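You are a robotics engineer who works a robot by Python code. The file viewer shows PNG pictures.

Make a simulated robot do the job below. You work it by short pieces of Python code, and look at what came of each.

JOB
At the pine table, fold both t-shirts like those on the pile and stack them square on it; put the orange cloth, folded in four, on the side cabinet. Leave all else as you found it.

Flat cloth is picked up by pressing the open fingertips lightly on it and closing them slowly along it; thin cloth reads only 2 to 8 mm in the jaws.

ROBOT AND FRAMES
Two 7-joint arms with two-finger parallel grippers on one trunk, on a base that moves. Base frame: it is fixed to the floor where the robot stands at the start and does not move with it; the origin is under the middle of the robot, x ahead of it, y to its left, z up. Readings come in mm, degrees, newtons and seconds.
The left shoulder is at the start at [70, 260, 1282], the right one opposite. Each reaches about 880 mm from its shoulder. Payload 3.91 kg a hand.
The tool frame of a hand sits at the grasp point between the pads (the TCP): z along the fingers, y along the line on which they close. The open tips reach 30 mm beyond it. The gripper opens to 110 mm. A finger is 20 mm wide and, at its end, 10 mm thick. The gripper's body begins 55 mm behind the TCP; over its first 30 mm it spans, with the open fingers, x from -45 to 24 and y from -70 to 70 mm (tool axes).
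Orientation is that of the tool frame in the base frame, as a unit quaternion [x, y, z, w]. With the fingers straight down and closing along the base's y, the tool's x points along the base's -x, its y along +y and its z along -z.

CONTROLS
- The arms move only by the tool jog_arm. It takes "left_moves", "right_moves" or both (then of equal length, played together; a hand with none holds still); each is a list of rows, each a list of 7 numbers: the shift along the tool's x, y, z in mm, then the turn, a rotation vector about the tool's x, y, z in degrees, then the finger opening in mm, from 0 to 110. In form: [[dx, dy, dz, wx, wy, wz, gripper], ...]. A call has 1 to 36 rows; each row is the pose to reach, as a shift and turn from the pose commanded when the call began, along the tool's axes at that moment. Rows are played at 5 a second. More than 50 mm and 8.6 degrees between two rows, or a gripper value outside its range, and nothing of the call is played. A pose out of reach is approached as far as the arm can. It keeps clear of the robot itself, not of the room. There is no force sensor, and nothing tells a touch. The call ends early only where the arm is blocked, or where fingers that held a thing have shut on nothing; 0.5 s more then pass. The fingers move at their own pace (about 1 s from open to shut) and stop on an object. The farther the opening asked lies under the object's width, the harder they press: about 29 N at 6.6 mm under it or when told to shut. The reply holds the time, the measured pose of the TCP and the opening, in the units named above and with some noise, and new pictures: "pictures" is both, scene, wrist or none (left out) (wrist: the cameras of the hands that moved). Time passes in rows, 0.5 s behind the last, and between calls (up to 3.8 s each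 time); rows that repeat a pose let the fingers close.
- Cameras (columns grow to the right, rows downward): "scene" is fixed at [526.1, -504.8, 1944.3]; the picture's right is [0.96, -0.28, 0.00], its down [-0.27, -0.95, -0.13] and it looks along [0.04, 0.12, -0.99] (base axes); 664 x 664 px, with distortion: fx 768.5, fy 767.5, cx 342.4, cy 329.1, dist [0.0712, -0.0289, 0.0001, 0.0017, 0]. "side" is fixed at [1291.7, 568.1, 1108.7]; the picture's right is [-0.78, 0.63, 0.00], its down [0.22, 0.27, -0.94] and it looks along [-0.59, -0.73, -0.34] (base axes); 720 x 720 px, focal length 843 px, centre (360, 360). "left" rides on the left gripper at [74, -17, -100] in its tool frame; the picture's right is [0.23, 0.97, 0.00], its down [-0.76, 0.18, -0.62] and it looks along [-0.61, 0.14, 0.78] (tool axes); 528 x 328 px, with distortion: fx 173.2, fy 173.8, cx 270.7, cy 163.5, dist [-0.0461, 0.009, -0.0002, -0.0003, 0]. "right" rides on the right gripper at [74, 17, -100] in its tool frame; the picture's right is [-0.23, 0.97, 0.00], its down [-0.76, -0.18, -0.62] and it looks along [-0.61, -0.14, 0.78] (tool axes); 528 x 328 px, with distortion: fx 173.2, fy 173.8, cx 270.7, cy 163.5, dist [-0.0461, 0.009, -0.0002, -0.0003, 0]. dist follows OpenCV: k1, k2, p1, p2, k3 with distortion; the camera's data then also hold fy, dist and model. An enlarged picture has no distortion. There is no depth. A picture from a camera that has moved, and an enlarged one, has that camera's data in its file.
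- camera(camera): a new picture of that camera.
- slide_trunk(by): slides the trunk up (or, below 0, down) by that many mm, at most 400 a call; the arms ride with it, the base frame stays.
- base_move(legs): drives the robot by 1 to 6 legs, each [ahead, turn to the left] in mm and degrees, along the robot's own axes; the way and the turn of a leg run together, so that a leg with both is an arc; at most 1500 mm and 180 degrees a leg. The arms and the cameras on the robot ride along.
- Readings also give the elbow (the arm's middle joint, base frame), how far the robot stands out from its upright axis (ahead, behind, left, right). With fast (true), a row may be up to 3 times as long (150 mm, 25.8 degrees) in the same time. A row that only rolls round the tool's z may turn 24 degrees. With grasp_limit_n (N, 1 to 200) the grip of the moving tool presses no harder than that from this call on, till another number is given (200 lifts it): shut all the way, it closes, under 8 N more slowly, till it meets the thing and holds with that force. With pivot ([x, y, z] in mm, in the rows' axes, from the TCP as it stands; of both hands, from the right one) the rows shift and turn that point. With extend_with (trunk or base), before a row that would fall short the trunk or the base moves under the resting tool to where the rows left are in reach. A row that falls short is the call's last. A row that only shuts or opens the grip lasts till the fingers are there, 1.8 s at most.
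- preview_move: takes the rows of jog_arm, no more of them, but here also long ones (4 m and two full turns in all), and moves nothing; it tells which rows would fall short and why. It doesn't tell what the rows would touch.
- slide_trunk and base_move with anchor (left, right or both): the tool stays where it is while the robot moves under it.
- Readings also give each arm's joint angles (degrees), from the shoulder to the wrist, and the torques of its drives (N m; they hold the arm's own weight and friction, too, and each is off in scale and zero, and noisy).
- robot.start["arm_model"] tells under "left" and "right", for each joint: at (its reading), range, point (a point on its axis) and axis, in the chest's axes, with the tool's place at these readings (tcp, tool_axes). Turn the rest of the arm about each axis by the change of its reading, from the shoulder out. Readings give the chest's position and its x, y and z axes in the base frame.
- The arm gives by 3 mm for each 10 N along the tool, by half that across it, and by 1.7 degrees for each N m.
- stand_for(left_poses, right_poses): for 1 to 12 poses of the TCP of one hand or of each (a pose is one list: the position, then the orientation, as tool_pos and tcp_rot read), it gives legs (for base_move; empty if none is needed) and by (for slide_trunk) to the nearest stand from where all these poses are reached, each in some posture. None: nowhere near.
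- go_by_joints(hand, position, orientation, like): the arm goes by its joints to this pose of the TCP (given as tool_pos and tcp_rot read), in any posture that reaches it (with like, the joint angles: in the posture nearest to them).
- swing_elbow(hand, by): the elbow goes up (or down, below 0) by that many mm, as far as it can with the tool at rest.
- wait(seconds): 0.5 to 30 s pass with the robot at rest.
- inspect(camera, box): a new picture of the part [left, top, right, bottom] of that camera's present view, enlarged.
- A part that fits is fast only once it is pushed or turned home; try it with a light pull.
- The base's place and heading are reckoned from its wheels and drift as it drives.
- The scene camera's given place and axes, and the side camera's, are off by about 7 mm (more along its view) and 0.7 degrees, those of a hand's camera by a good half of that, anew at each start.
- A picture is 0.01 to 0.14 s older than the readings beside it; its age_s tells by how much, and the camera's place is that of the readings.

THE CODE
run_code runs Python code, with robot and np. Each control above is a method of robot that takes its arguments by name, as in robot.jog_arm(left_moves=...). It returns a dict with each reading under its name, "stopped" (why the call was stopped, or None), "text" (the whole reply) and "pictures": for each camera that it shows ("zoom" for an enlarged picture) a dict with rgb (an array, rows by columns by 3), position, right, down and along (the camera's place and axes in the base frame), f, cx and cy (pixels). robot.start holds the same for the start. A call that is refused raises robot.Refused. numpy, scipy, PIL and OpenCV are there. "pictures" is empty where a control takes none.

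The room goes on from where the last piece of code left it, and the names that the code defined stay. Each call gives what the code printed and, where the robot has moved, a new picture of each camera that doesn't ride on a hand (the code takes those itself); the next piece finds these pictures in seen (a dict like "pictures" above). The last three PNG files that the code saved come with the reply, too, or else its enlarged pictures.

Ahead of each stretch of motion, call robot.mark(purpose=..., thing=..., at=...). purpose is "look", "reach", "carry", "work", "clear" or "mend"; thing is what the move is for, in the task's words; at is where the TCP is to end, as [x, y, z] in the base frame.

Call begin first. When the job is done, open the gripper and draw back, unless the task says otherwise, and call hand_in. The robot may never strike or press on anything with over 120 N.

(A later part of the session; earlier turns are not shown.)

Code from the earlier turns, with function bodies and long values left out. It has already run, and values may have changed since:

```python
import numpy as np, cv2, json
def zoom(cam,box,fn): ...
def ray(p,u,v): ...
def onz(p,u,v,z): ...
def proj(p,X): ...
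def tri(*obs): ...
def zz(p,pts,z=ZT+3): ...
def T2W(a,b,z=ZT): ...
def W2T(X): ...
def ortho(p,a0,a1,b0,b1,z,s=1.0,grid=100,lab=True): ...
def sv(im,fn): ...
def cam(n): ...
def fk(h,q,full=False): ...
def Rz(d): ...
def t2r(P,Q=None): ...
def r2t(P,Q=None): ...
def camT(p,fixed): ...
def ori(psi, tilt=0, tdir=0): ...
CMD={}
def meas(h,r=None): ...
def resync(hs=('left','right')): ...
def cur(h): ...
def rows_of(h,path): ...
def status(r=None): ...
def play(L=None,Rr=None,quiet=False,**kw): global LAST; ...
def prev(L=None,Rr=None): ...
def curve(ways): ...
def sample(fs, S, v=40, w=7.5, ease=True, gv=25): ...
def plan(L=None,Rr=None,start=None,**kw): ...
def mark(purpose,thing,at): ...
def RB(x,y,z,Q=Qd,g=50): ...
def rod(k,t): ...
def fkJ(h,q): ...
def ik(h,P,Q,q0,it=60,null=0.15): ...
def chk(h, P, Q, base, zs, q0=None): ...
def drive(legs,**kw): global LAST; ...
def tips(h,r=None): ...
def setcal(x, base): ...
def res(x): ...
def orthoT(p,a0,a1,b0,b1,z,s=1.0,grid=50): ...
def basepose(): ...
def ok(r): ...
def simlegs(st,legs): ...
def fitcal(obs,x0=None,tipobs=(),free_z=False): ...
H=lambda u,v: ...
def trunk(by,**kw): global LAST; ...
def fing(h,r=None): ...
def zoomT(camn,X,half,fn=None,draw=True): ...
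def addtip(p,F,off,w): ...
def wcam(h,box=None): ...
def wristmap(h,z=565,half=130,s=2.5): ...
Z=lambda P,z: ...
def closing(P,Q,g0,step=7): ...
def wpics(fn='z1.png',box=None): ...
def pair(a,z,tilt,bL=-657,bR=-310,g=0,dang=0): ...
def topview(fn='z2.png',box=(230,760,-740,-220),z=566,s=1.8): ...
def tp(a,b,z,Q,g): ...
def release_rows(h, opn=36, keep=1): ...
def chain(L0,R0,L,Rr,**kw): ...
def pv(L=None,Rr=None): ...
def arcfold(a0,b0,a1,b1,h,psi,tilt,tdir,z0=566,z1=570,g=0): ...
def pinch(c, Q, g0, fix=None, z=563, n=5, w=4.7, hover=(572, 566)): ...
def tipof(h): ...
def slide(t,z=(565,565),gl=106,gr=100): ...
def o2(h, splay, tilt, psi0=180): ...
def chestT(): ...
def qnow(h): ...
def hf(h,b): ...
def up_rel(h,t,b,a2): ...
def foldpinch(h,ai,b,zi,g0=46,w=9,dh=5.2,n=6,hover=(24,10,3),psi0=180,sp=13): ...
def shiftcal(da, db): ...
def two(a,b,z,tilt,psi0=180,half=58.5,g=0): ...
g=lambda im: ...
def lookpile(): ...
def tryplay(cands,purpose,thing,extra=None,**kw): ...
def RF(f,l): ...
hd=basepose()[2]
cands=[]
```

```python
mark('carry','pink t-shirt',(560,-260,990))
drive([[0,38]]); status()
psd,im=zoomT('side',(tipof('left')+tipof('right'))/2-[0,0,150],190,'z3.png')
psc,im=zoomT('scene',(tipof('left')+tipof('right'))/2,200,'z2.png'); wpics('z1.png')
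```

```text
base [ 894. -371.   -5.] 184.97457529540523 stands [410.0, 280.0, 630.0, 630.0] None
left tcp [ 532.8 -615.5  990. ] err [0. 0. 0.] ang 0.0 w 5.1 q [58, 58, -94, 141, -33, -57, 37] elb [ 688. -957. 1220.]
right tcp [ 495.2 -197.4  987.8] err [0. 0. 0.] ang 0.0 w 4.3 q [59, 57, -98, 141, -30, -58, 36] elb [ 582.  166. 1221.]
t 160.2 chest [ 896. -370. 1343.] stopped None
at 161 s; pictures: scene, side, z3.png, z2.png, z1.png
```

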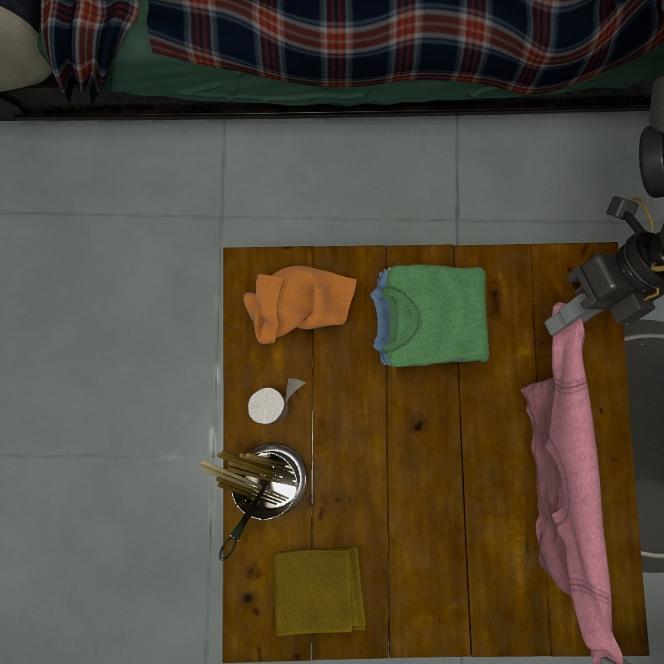

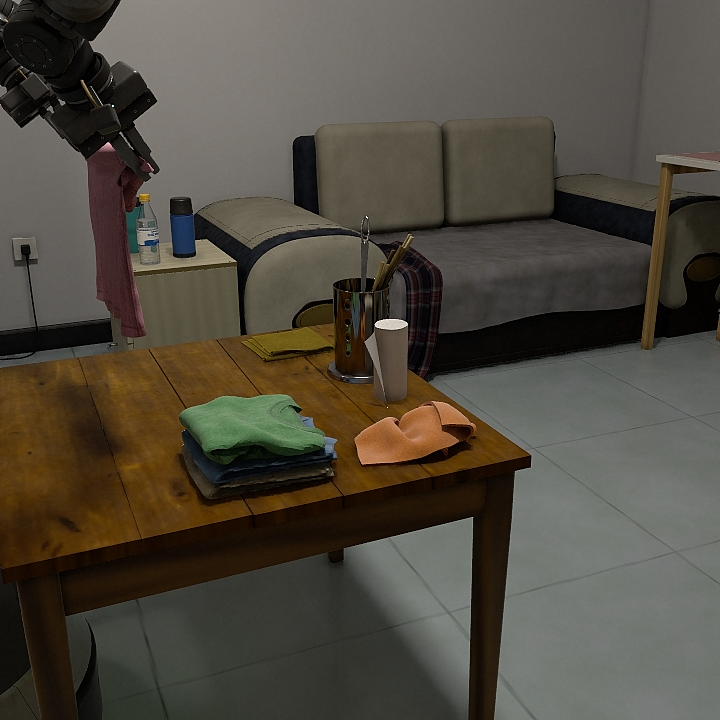

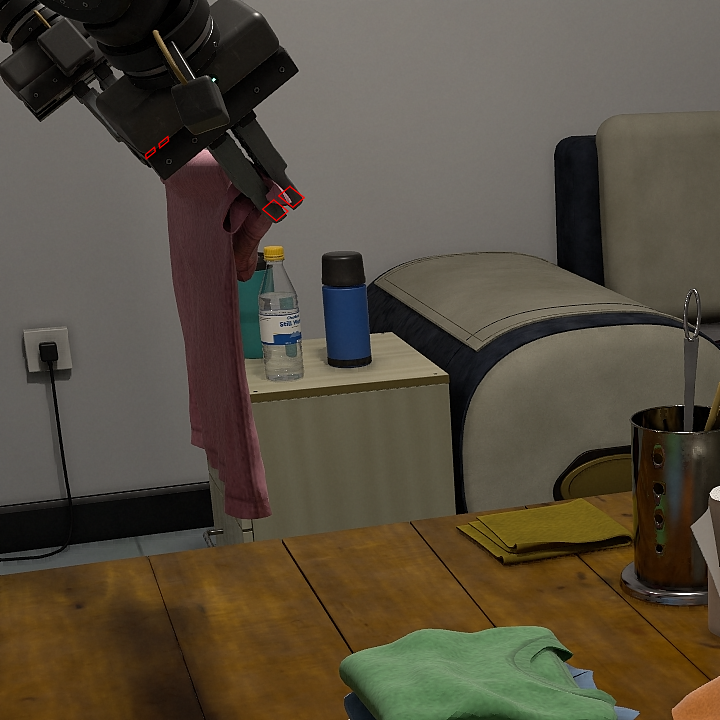

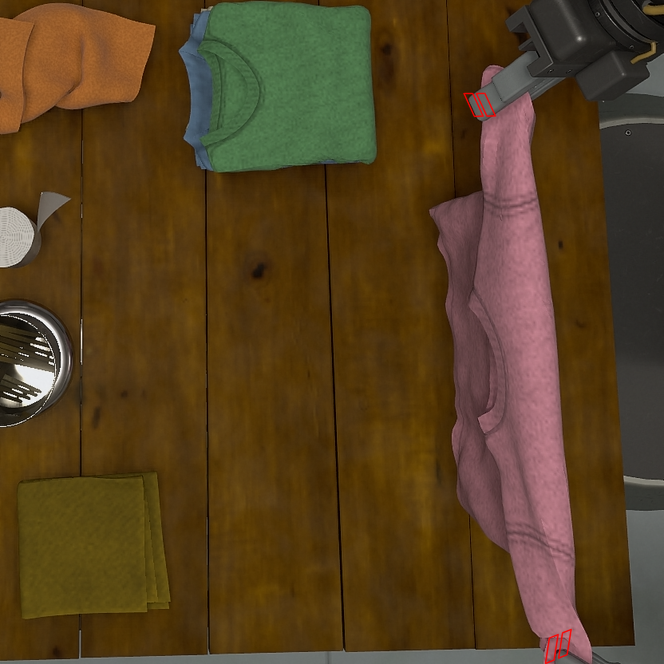

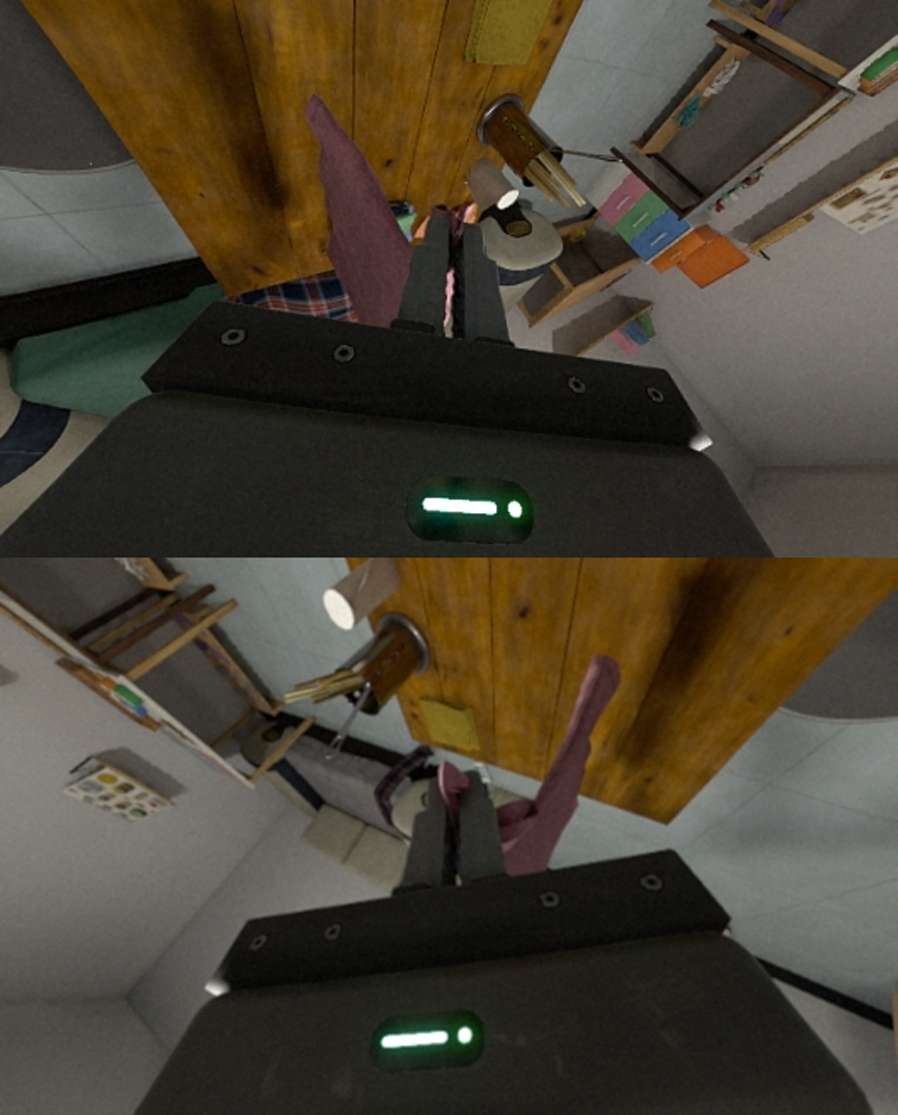

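```python
wl,wr=wcam('left'),wcam('right')
print('hem N',tri((psc,431,209),(psd,270,514),(wr,603/1.7,(657-557.6)/1.7)))
print('hem S',tri((psd,192,443),(wl,315/1.7,96/1.7)))
print(tipof('left'),tipof('right'))
def tw(a,b,z,tilt,psi0,half=208,spl=20,g=0):
    n=np.array([-np.sin(np.radians(psi0)),np.cos(np.radians(psi0))])
    return tp(a+n[0]*half,b+n[1]*half,z,o2('left',spl,tilt,psi0),g),tp(a-n[0]*half,b-n[1]*half,z,o2('right',spl,tilt,psi0),g)
for t0,t1,ze in [(-10,-10,680),(0,0,680),(-20,0,680),(-20,10,680)]:
    ws=[tw(600,-415,930,15,187),tw(680,-425,880,t0,190)]
    ws2=[tw(640,-432,845,t0,190),tw(560,-446,775,(t0+t1)/2,190),tw(440,-467,ze,t1,190),tw(400,-474,590,t1,190)]
    pl,pr=plan([w[0] for w in ws],[w[1] for w in ws],v=35)
    l2,r2=chain(pl,pr,[w[0] for w in ws2],[w[1] for w in ws2],v=35)
    print(t0,t1,len(pl),len(l2),pv(l2,r2))
```

```text
hem N (array([ 496.7, -275.9,  724.4]), [1.8, 1.7, 2.1])
hem S (array([ 518.6, -540.5,  715.7]), [1.9, 1.9])
[ 515.93667606 -606.79108897  966.81596247] [ 480.0996133  -208.99441383  964.68321153]
-10 -10 8 22 left hand would fall short: row 3, 4, 5, 21, 22 (row 3: joint 4 at its end (1 is at the shoulder); short by 34.0 mm and 6.0 degrees; the last pose is in reach with the trunk moved by -100.0 mm)
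right hand would fall short: row 20, 21, 22 (row 20: joint 3 at its end (1 is at the shoulder); short by 13.0 mm and 0.0 degrees; the last pose is in reach with the trunk moved by -150.0 mm)
0 0 8 22 left hand would fall short: row 3, 4, 5, 6 (row 3: joint 3, 4 at its end (1 is at the shoulder); short by 20.0 mm and 4.0 degrees; another posture of the arm reaches the last pose)
right hand would fall short: row 21, 22 (row 21: joint 3 at its end (1 is at the shoulder); short by 15.0 mm and 0.0 degrees; the last pose is in reach with the trunk moved by -100.0 mm)
-20 0 10 23 left hand would fall short: row 3, 4, 5 (row 3: joint 4 at its end (1 is at the shoulder); short by 32.0 mm and 6.0 degrees; another posture of the arm reaches the last pose)
right hand would fall short: row 22, 23 (row 22: joint 3 at its end (1 is at the shoulder); short by 14.0 mm and 0.0 degrees; the last pose is in reach with the trunk moved by -100.0 mm)
-20 10 10 23 left hand would fall short: row 3, 4, 5 (row 3: joint 4 at its end (1 is at the shoulder); short by 32.0 mm and 6.0 degrees; another posture of the arm reaches the last pose)
at 161 s; pictures: scene, side
```

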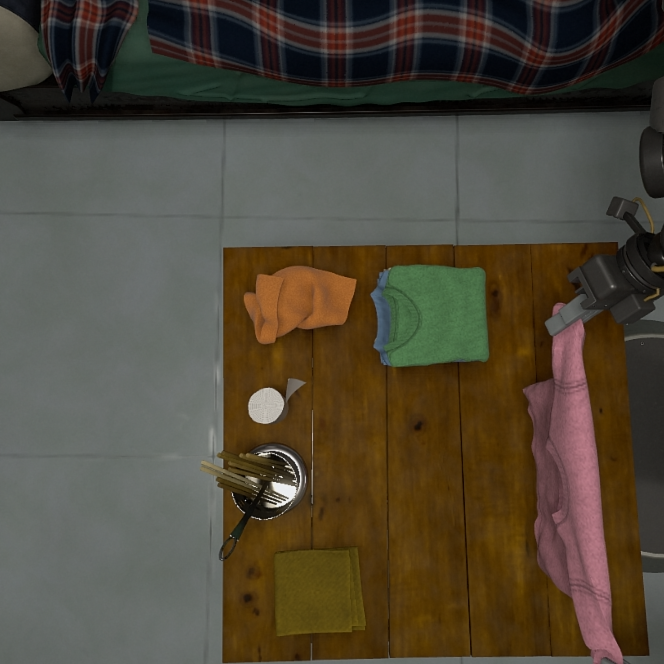

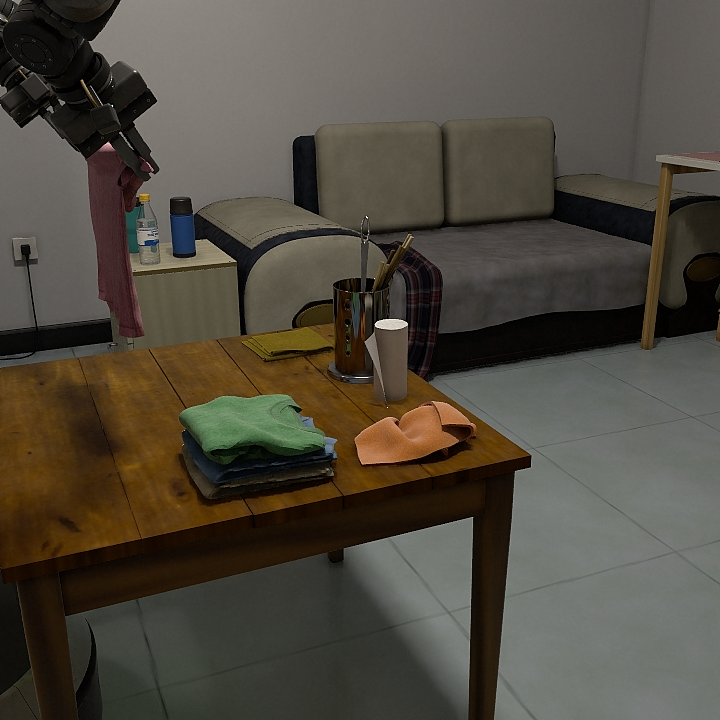

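```python
cands=[]
for t0,zm in [(-10,880),(-15,865),(0,860),(-20,850)]:
    ws=[tw(575,-412,zm,12,187),tw(690,-422,822,t0,190,spl=15)]
    ws2=[tw(650,-430,795,t0,190,spl=15),tw(570,-444,745,t0/2,190,spl=12),tw(460,-463,692,0,190,half=212,spl=10)]
    pl,pr=plan([w[0] for w in ws],[w[1] for w in ws],v=35)
    cands.append(chain(pl,pr,[w[0] for w in ws2],[w[1] for w in ws2],v=28))
tryplay(cands,'work','pink t-shirt')
psd,im=zoomT('side',(480,-400,640),150,'z3.png',draw=False); psc,_=topview(box=(230,760,-760,-200)); wpics('z1.png')
```

```text
0 20 every row is in reach
left tcp [ 496.7 -676.6  721. ] err [-1.   0.3 -0.5] ang 0.5 w 4.7 q [52, 37, -104, 79, -39, -14, 40] elb [ 619. -858. 1138.]
right tcp [ 421.8 -250.5  721.4] err [-0.5 -1.4 -0.1] ang 0.3 w 4.3 q [57, 20, -111, 68, -42, -10, 42] elb [ 494.  -45. 1135.]
t 165.6 chest [ 896. -370. 1343.] stopped None
at 166 s; pictures: scene, side, z3.png, z2.png, z1.png
```

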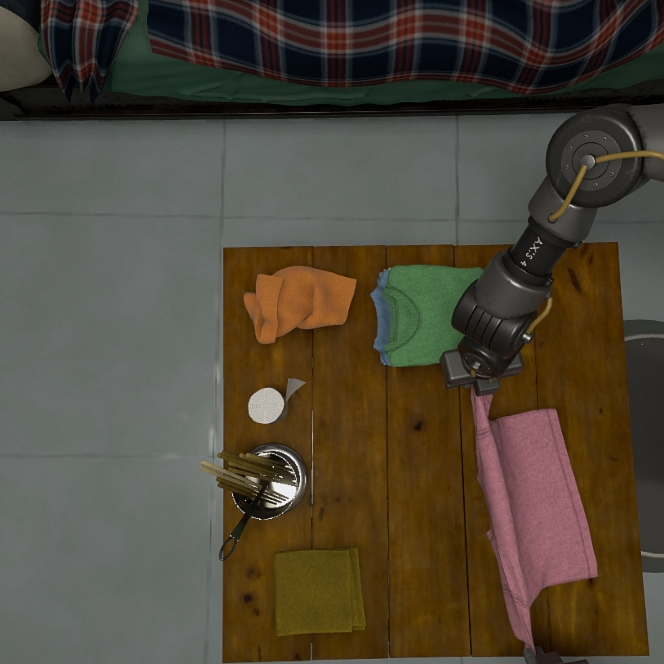

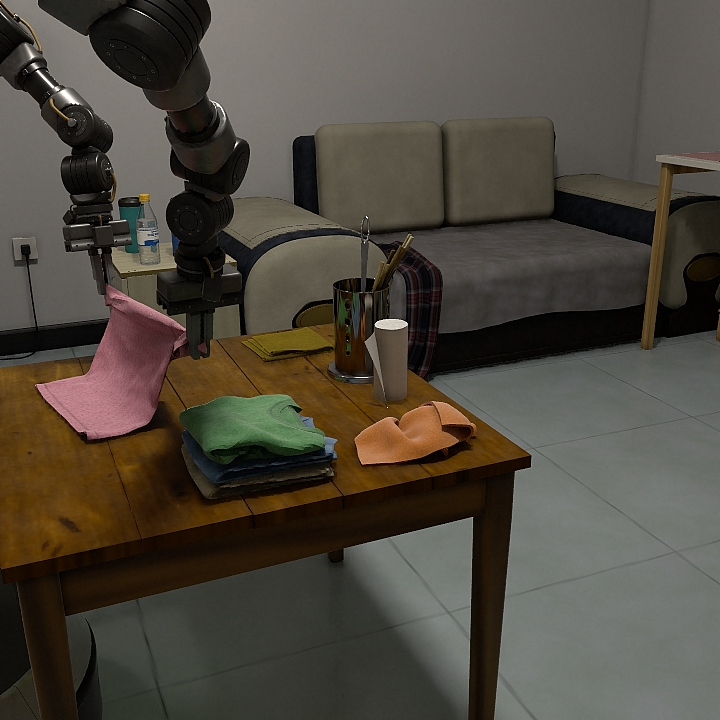

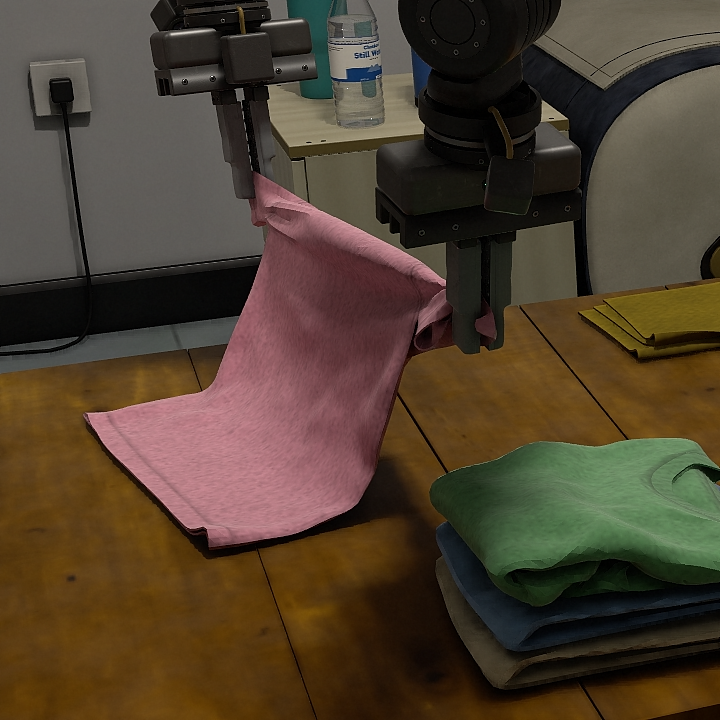

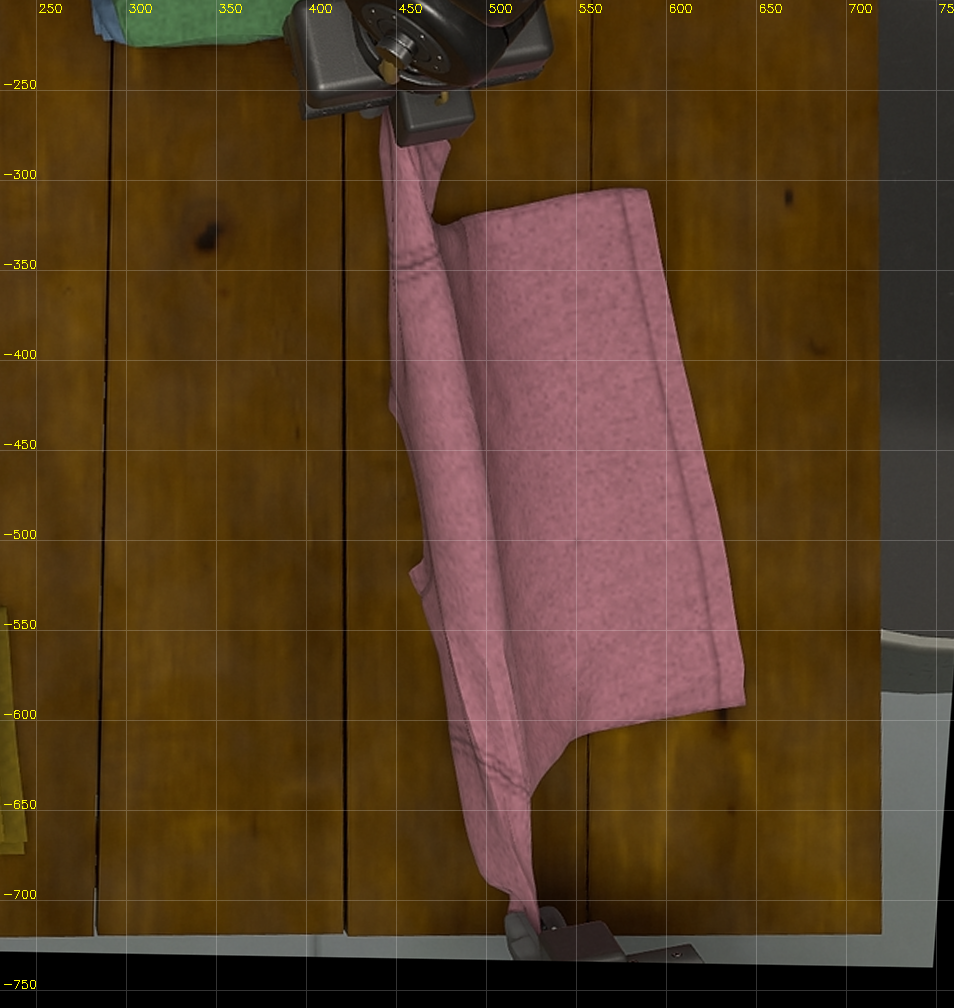

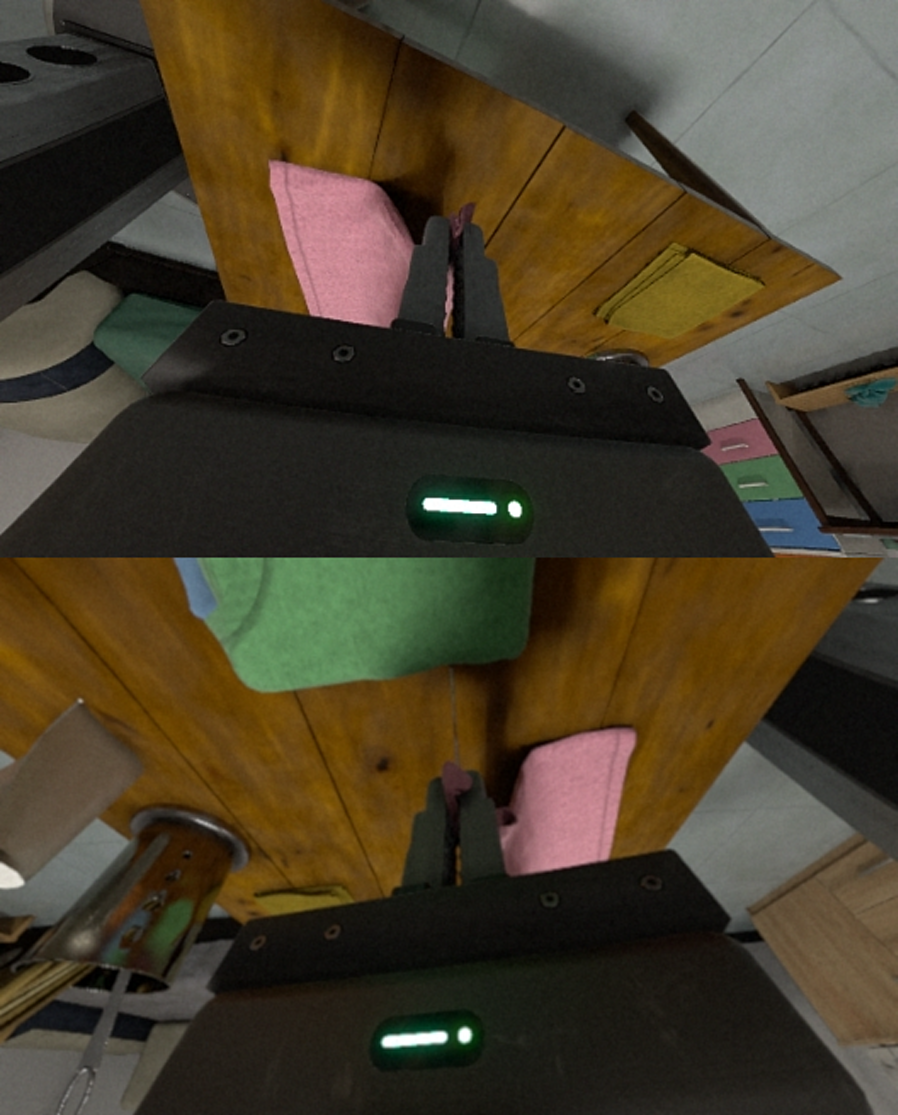

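```python
cands=[]
for tl_ in (62,55):
    ws=[tw(432,-470,672,tl_,190,half=214,spl=8)]
    cands.append(plan([w[0] for w in ws],[w[1] for w in ws],v=30))
tryplay(cands,'work','pink t-shirt')
psd,im=zoomT('side',(450,-400,630),130,'z3.png',draw=False); psc,_=topview(box=(230,760,-760,-200)); wpics('z1.png')
```

```text
0 10 every row is in reach
left tcp [ 494.3 -678.9  685.7] err [-1.4  1.4 -0.2] ang 0.2 w 4.7 q [25, 26, -122, 59, 62, -35, -6] elb [ 727. -793. 1019.]
right tcp [ 419.7 -253.3  686.6] err [-0.3 -2.7  0.7] ang 0.3 w 4.3 q [29, 17, -122, 55, 54, -32, -8] elb [ 632.  -45. 1012.]
t 168.3 chest [ 896. -371. 1343.] stopped None
at 169 s; pictures: scene, side, z3.png, z2.png, z1.png
```

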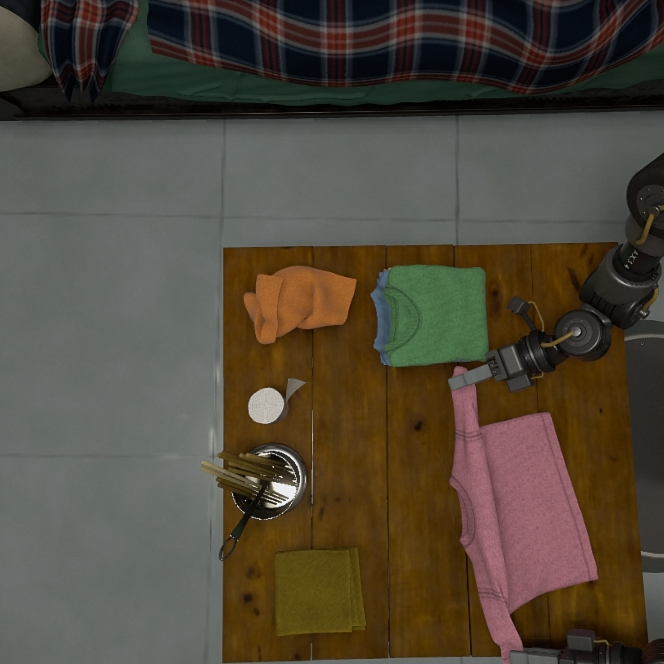

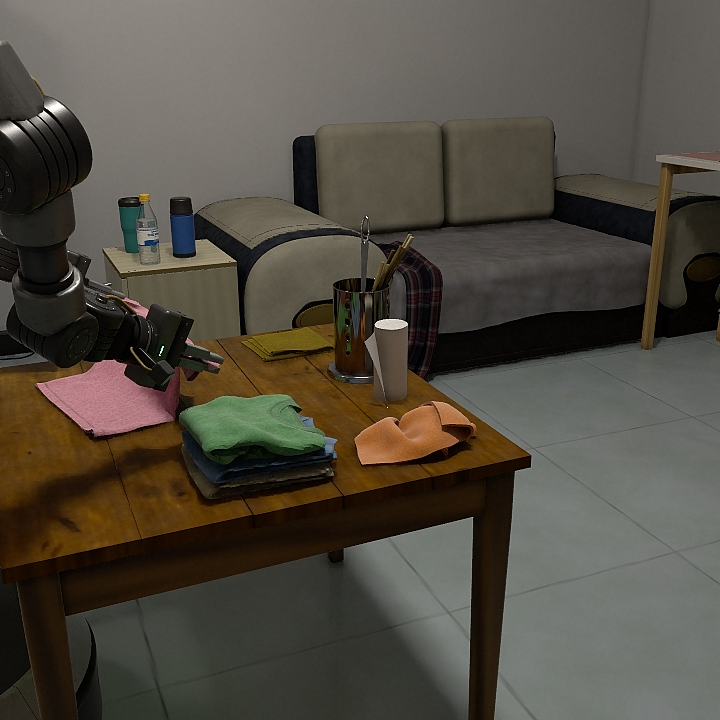

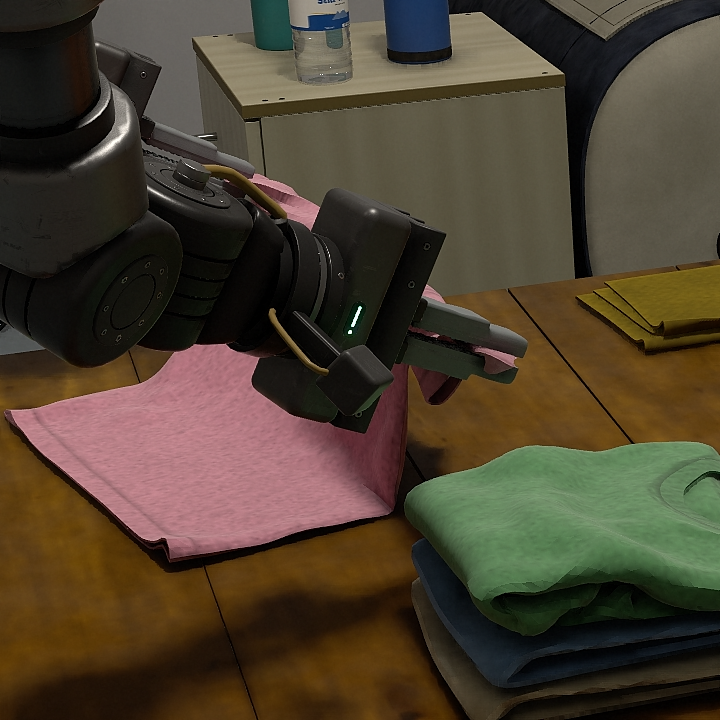

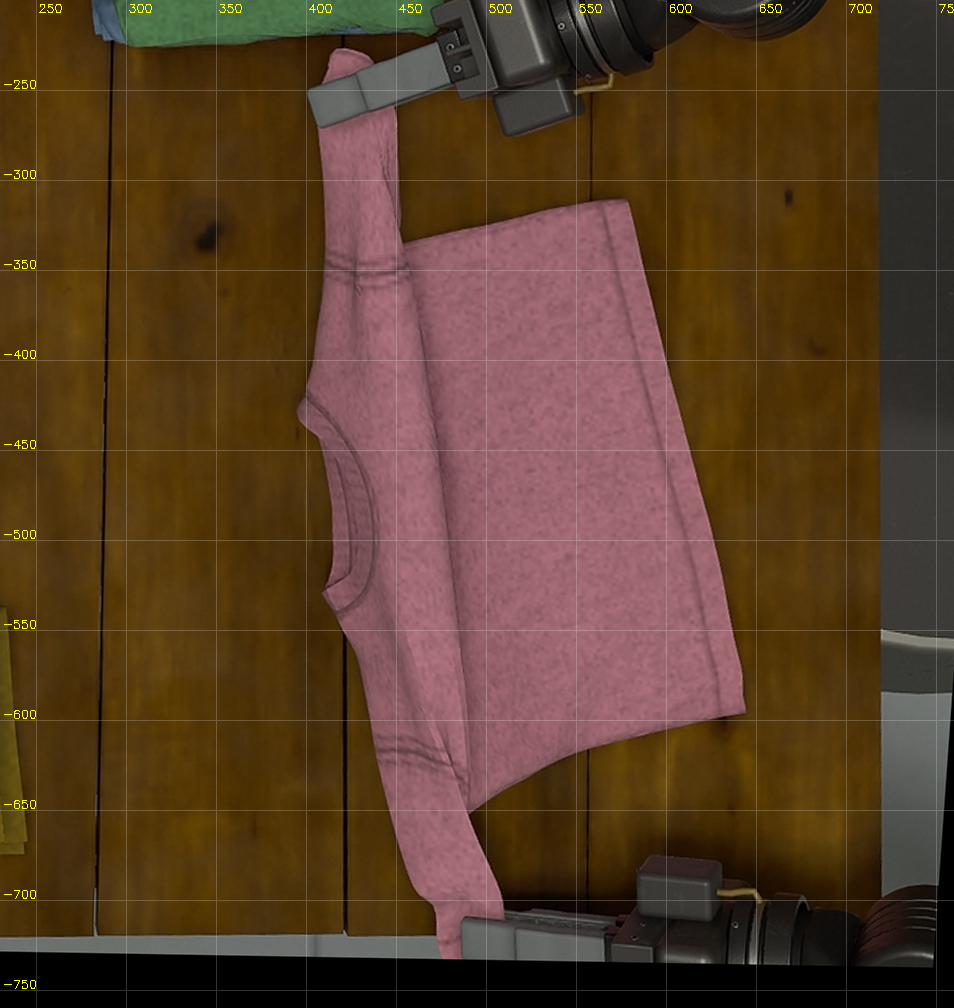

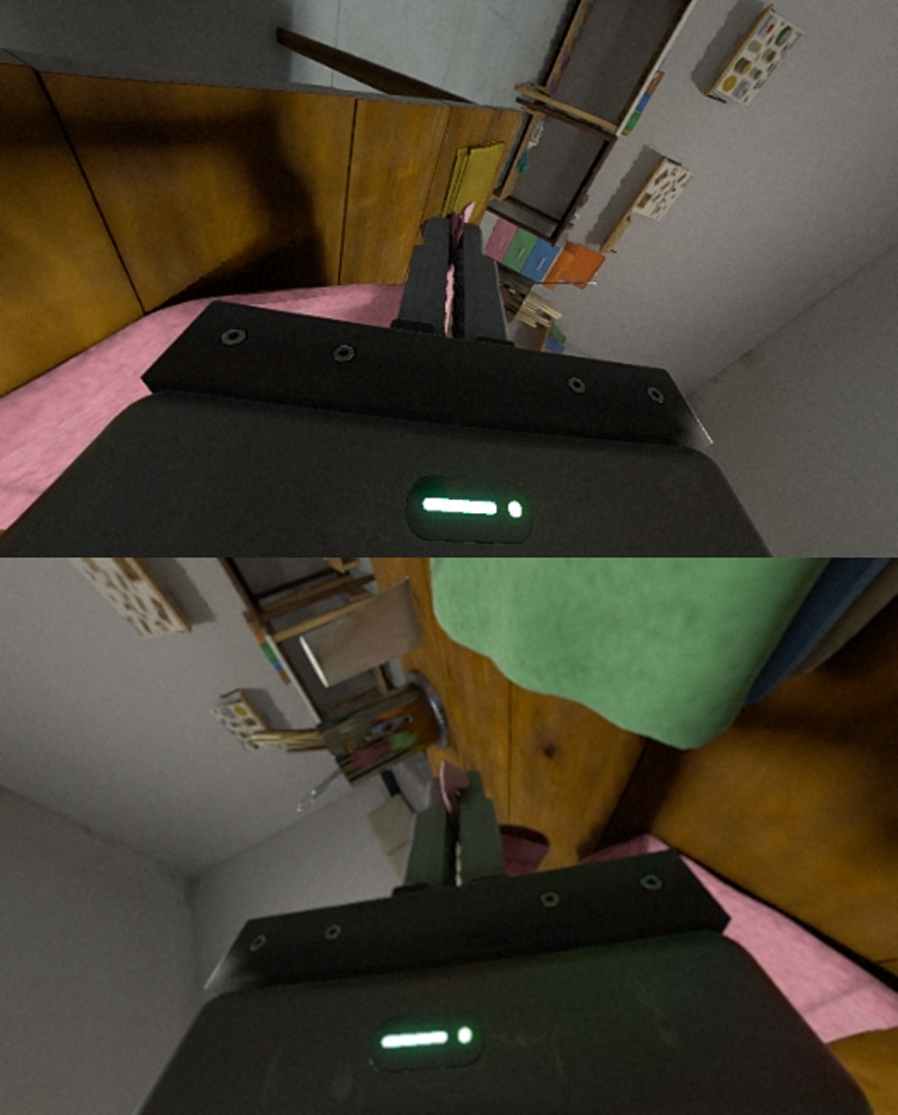

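```python
def tw2(a,b,z,tilt,psi0=190,half=211,sL=8,sR=-8,yR=186,g=0):
    n=np.array([-np.sin(np.radians(psi0)),np.cos(np.radians(psi0))])
    return tp(a+n[0]*half,b+n[1]*half,z,o2('left',sL,tilt,psi0),g),tp(a-n[0]*half,b-n[1]*half,z,o2('right',sR,tilt,yR),g)
ws=[tw2(412,-488,650,64,sR=0,yR=188),tw2(408,-494,622,60,sR=-6),tw2(404,-496,598,52)]
tryplay([plan([w[0] for w in ws],[w[1] for w in ws],v=14,w=5)],'work','pink t-shirt')
psd,im=zoomT('side',(400,-400,600),130,'z3.png',draw=False); psc,_=topview(box=(230,760,-760,-200)); wpics('z1.png')
```

```text
0 8 every row is in reach
left tcp [ 464.1 -704.   615.7] err [-0.3 -0.1 -0.6] ang 0.3 w 4.7 q [24, 21, -116, 37, 39, -22, 13] elb [ 721. -755. 1005.]
right tcp [ 391.2 -291.1  616.9] err [ 0.2 -1.1  0.6] ang 0.3 w 4.3 q [28, -8, -131, 15, 12, -41, 34] elb [ 655. -204. 1004.]
t 171.7 chest [ 896. -371. 1342.] stopped None
at 172 s; pictures: scene, side, z3.png, z2.png, z1.png
```

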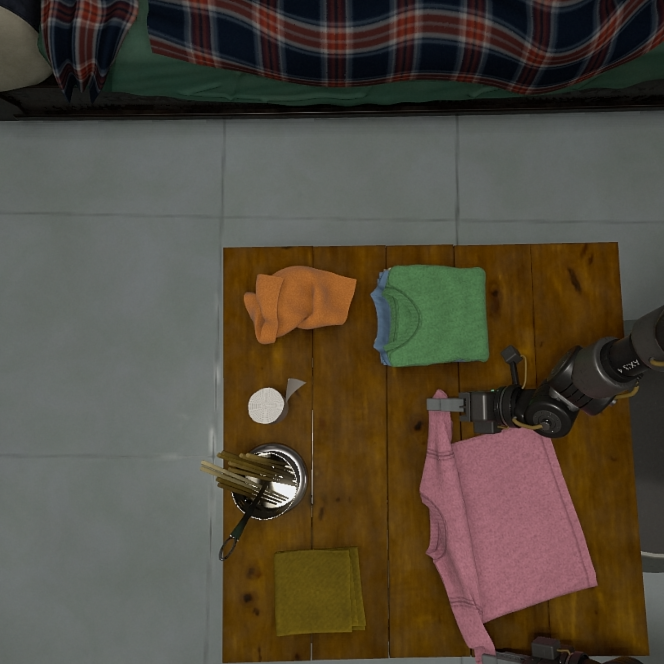

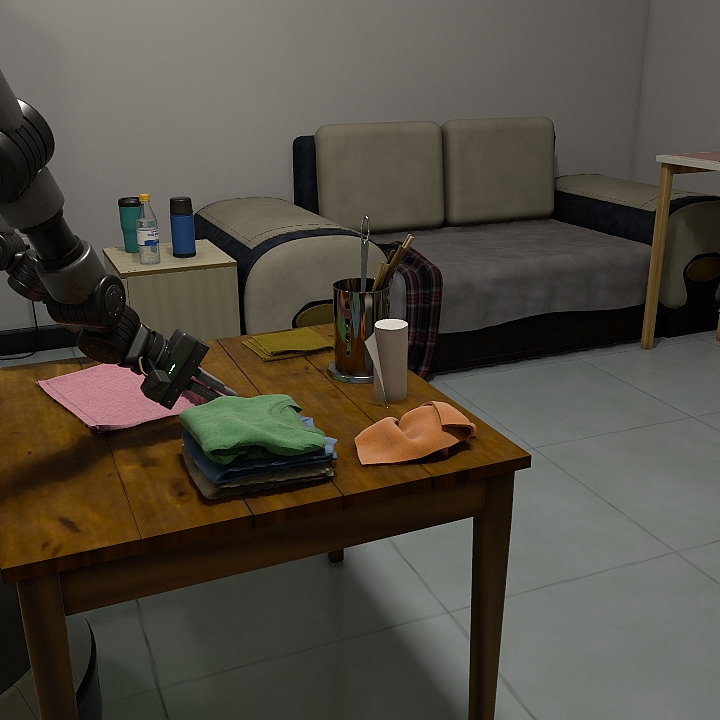

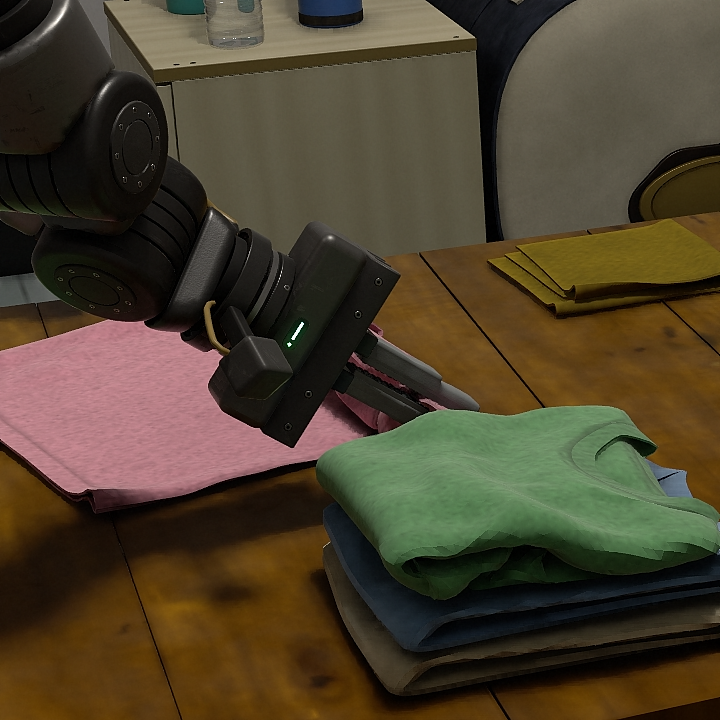

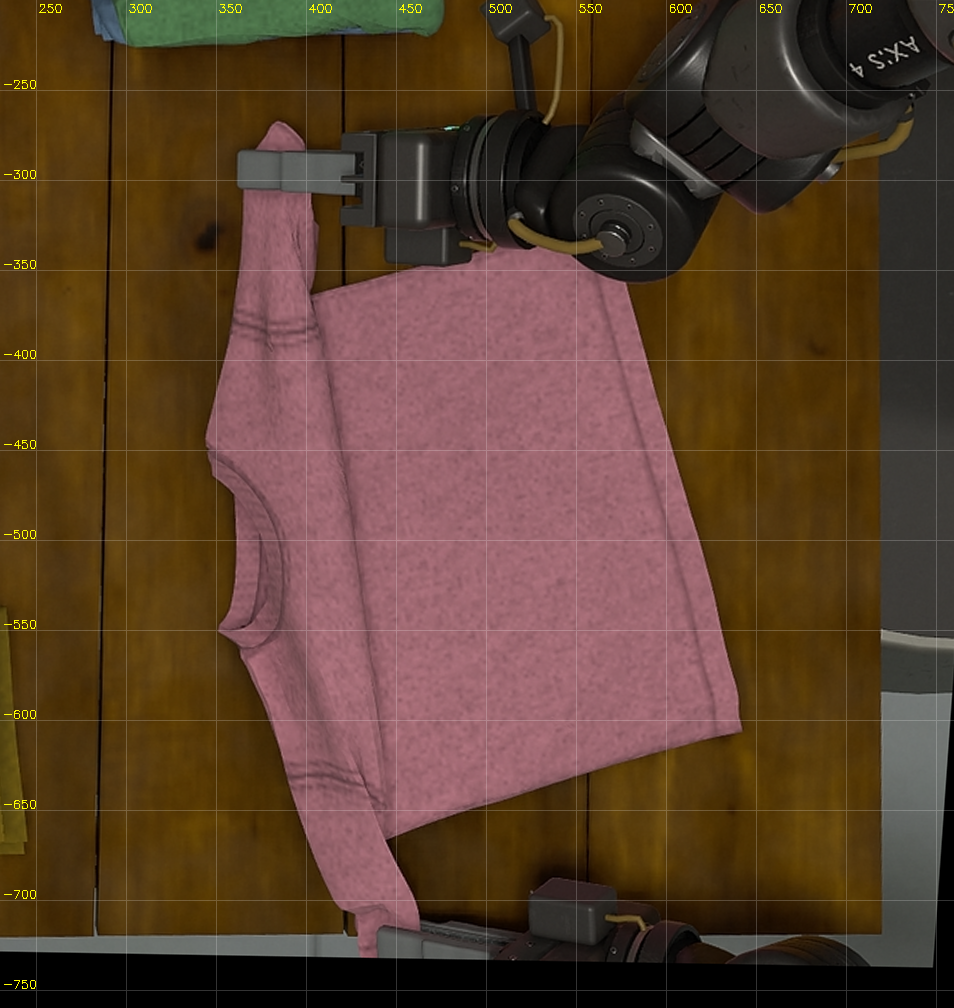

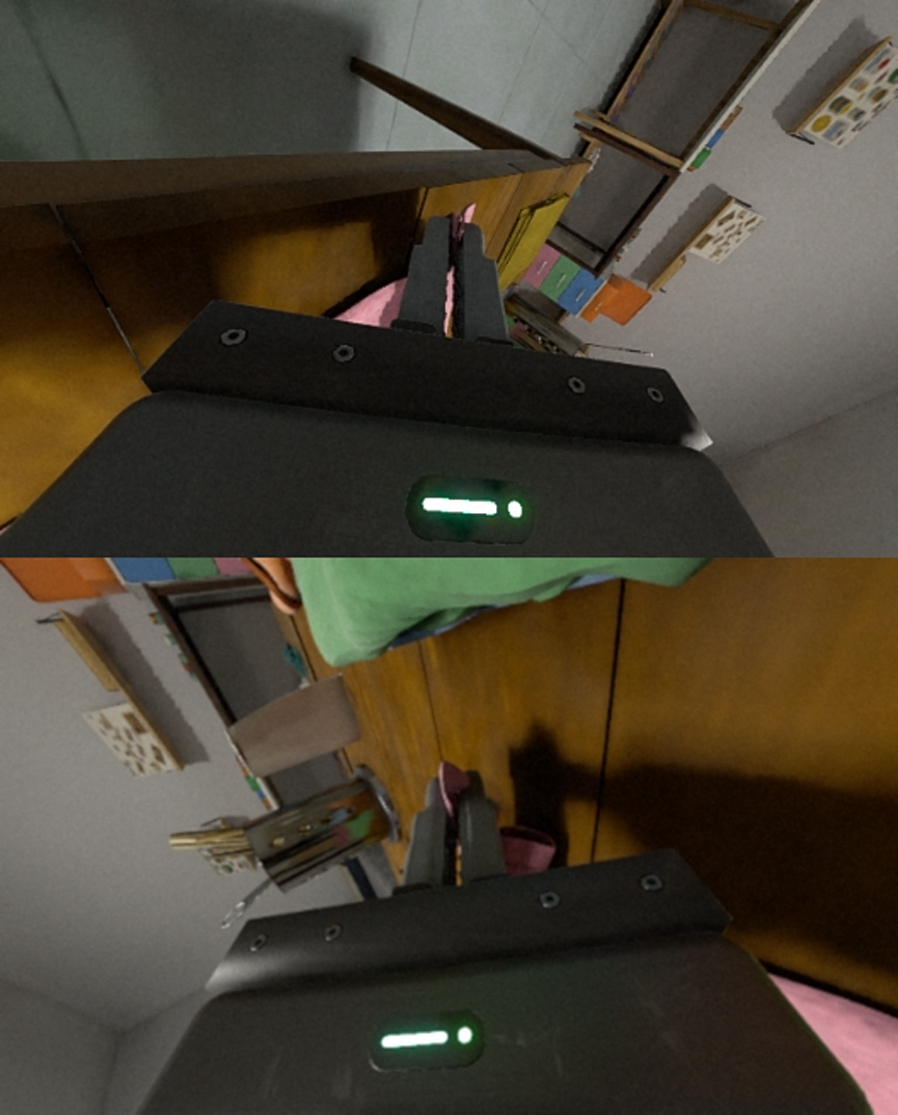

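```python
ws=[tw2(422,-494,586,47,half=209),tw2(434,-492,578,42,half=208)]
tryplay([plan([w[0] for w in ws],[w[1] for w in ws],v=12,w=5)],'work','pink t-shirt')
psc,_=topview(box=(230,760,-760,-200)); psc2,_=topview('z3.png',box=(280,500,-640,-340),s=3.3)
```

```text
0 4 every row is in reach
left tcp [ 490.1 -698.2  599.4] err [-0.4 -0.7 -0.6] ang 0.3 w 4.7 q [27, 24, -117, 47, 29, -24, 16] elb [ 709. -778. 1019.]
right tcp [ 418.2 -290.4  600.6] err [ 0.1 -1.2  0.6] ang 0.4 w 4.3 q [31, -2, -123, 30, 6, -44, 29] elb [ 628. -175. 1010.]
t 173.5 chest [ 896. -371. 1342.] stopped None
at 174 s; pictures: scene, side, z2.png, z3.png
```

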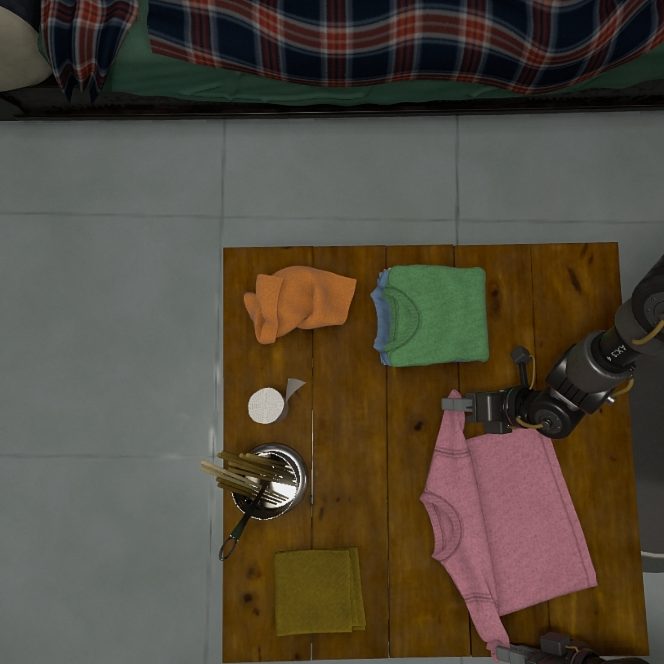

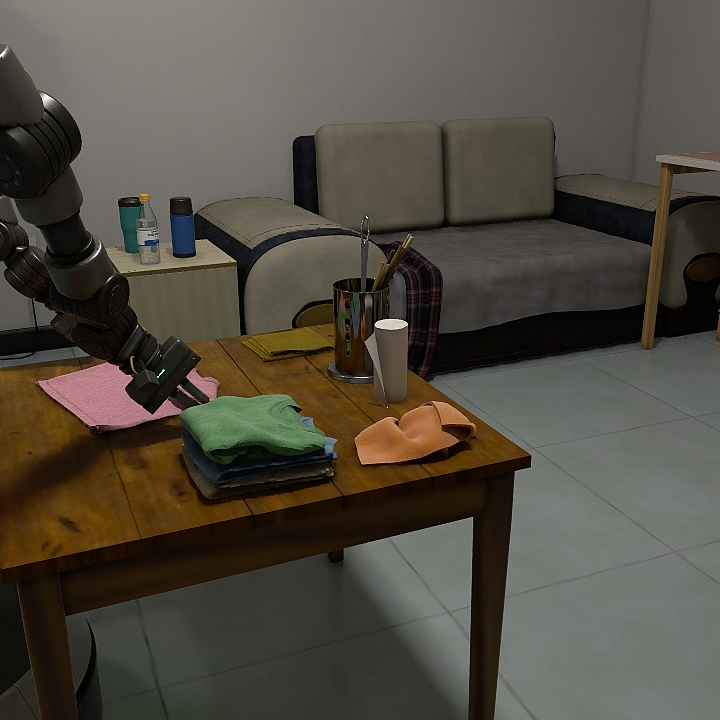

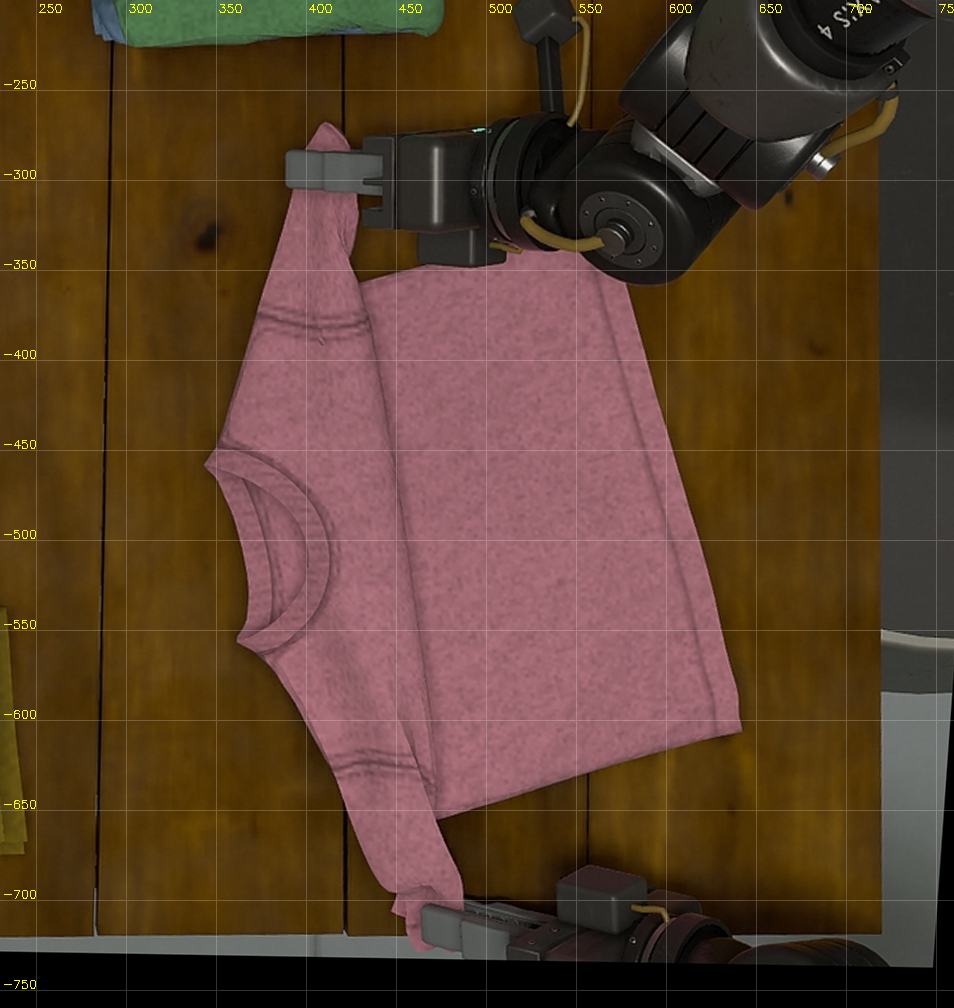

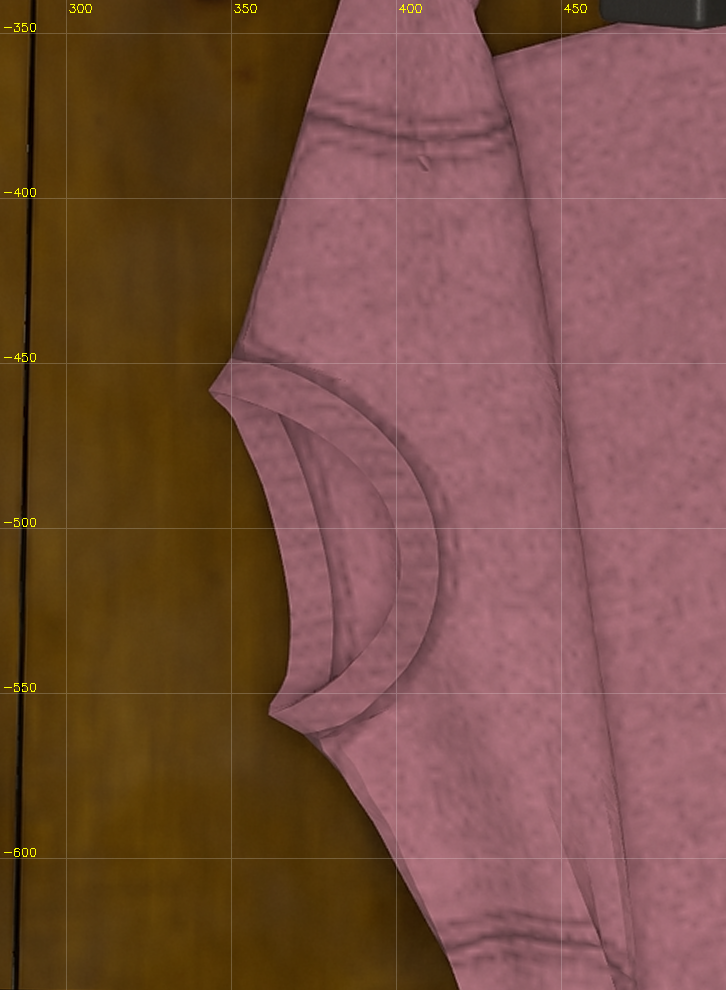

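```python
mark('work','pink t-shirt',tw2(390,-500,582,40,half=208)[1][0])
keep={h:[np.copy(CMD[h][0]),np.copy(CMD[h][1])] for h in CMD}
r=trunk(-170,anchor='both'); print(r['stopped']); status()
ws=[tw2(412,-496,583,41,half=208),tw2(388,-500,582,40,half=208)]
tryplay([plan([w[0] for w in ws],[w[1] for w in ws],v=14,w=5)],'work','pink t-shirt')
psc,_=topview(box=(230,760,-760,-200)); psd,im=zoomT('side',(400,-400,600),130,'z3.png',draw=False)
```

```text
None
left tcp [ 489.5 -698.3  600.6] err [0. 0. 0.] ang 0.0 w 4.7 q [43, 46, -119, 98, 32, -46, -1] elb [ 688. -901.  956.]
right tcp [ 418.  -290.2  601.1] err [0. 0. 0.] ang 0.0 w 4.3 q [47, 18, -113, 88, 0, -76, 22] elb [535. -48. 917.]
t 176.4 chest [ 896. -371. 1175.] stopped None
0 5 every row is in reach
left tcp [ 444.  -705.4  604. ] err [ 0.4  0.3 -0.7] ang 0.2 w 4.7 q [47, 45, -114, 94, 16, -44, 8] elb [ 670. -899.  970.]
right tcp [ 371.7 -296.9  603.5] err [ 0.4  0.4 -1.2] ang 0.4 w 4.3 q [45, 18, -100, 82, -9, -70, 17] elb [540. -50. 910.]
t 177.8 chest [ 896. -371. 1175.] stopped None
at 178 s; pictures: scene, side, z2.png, z3.png
```

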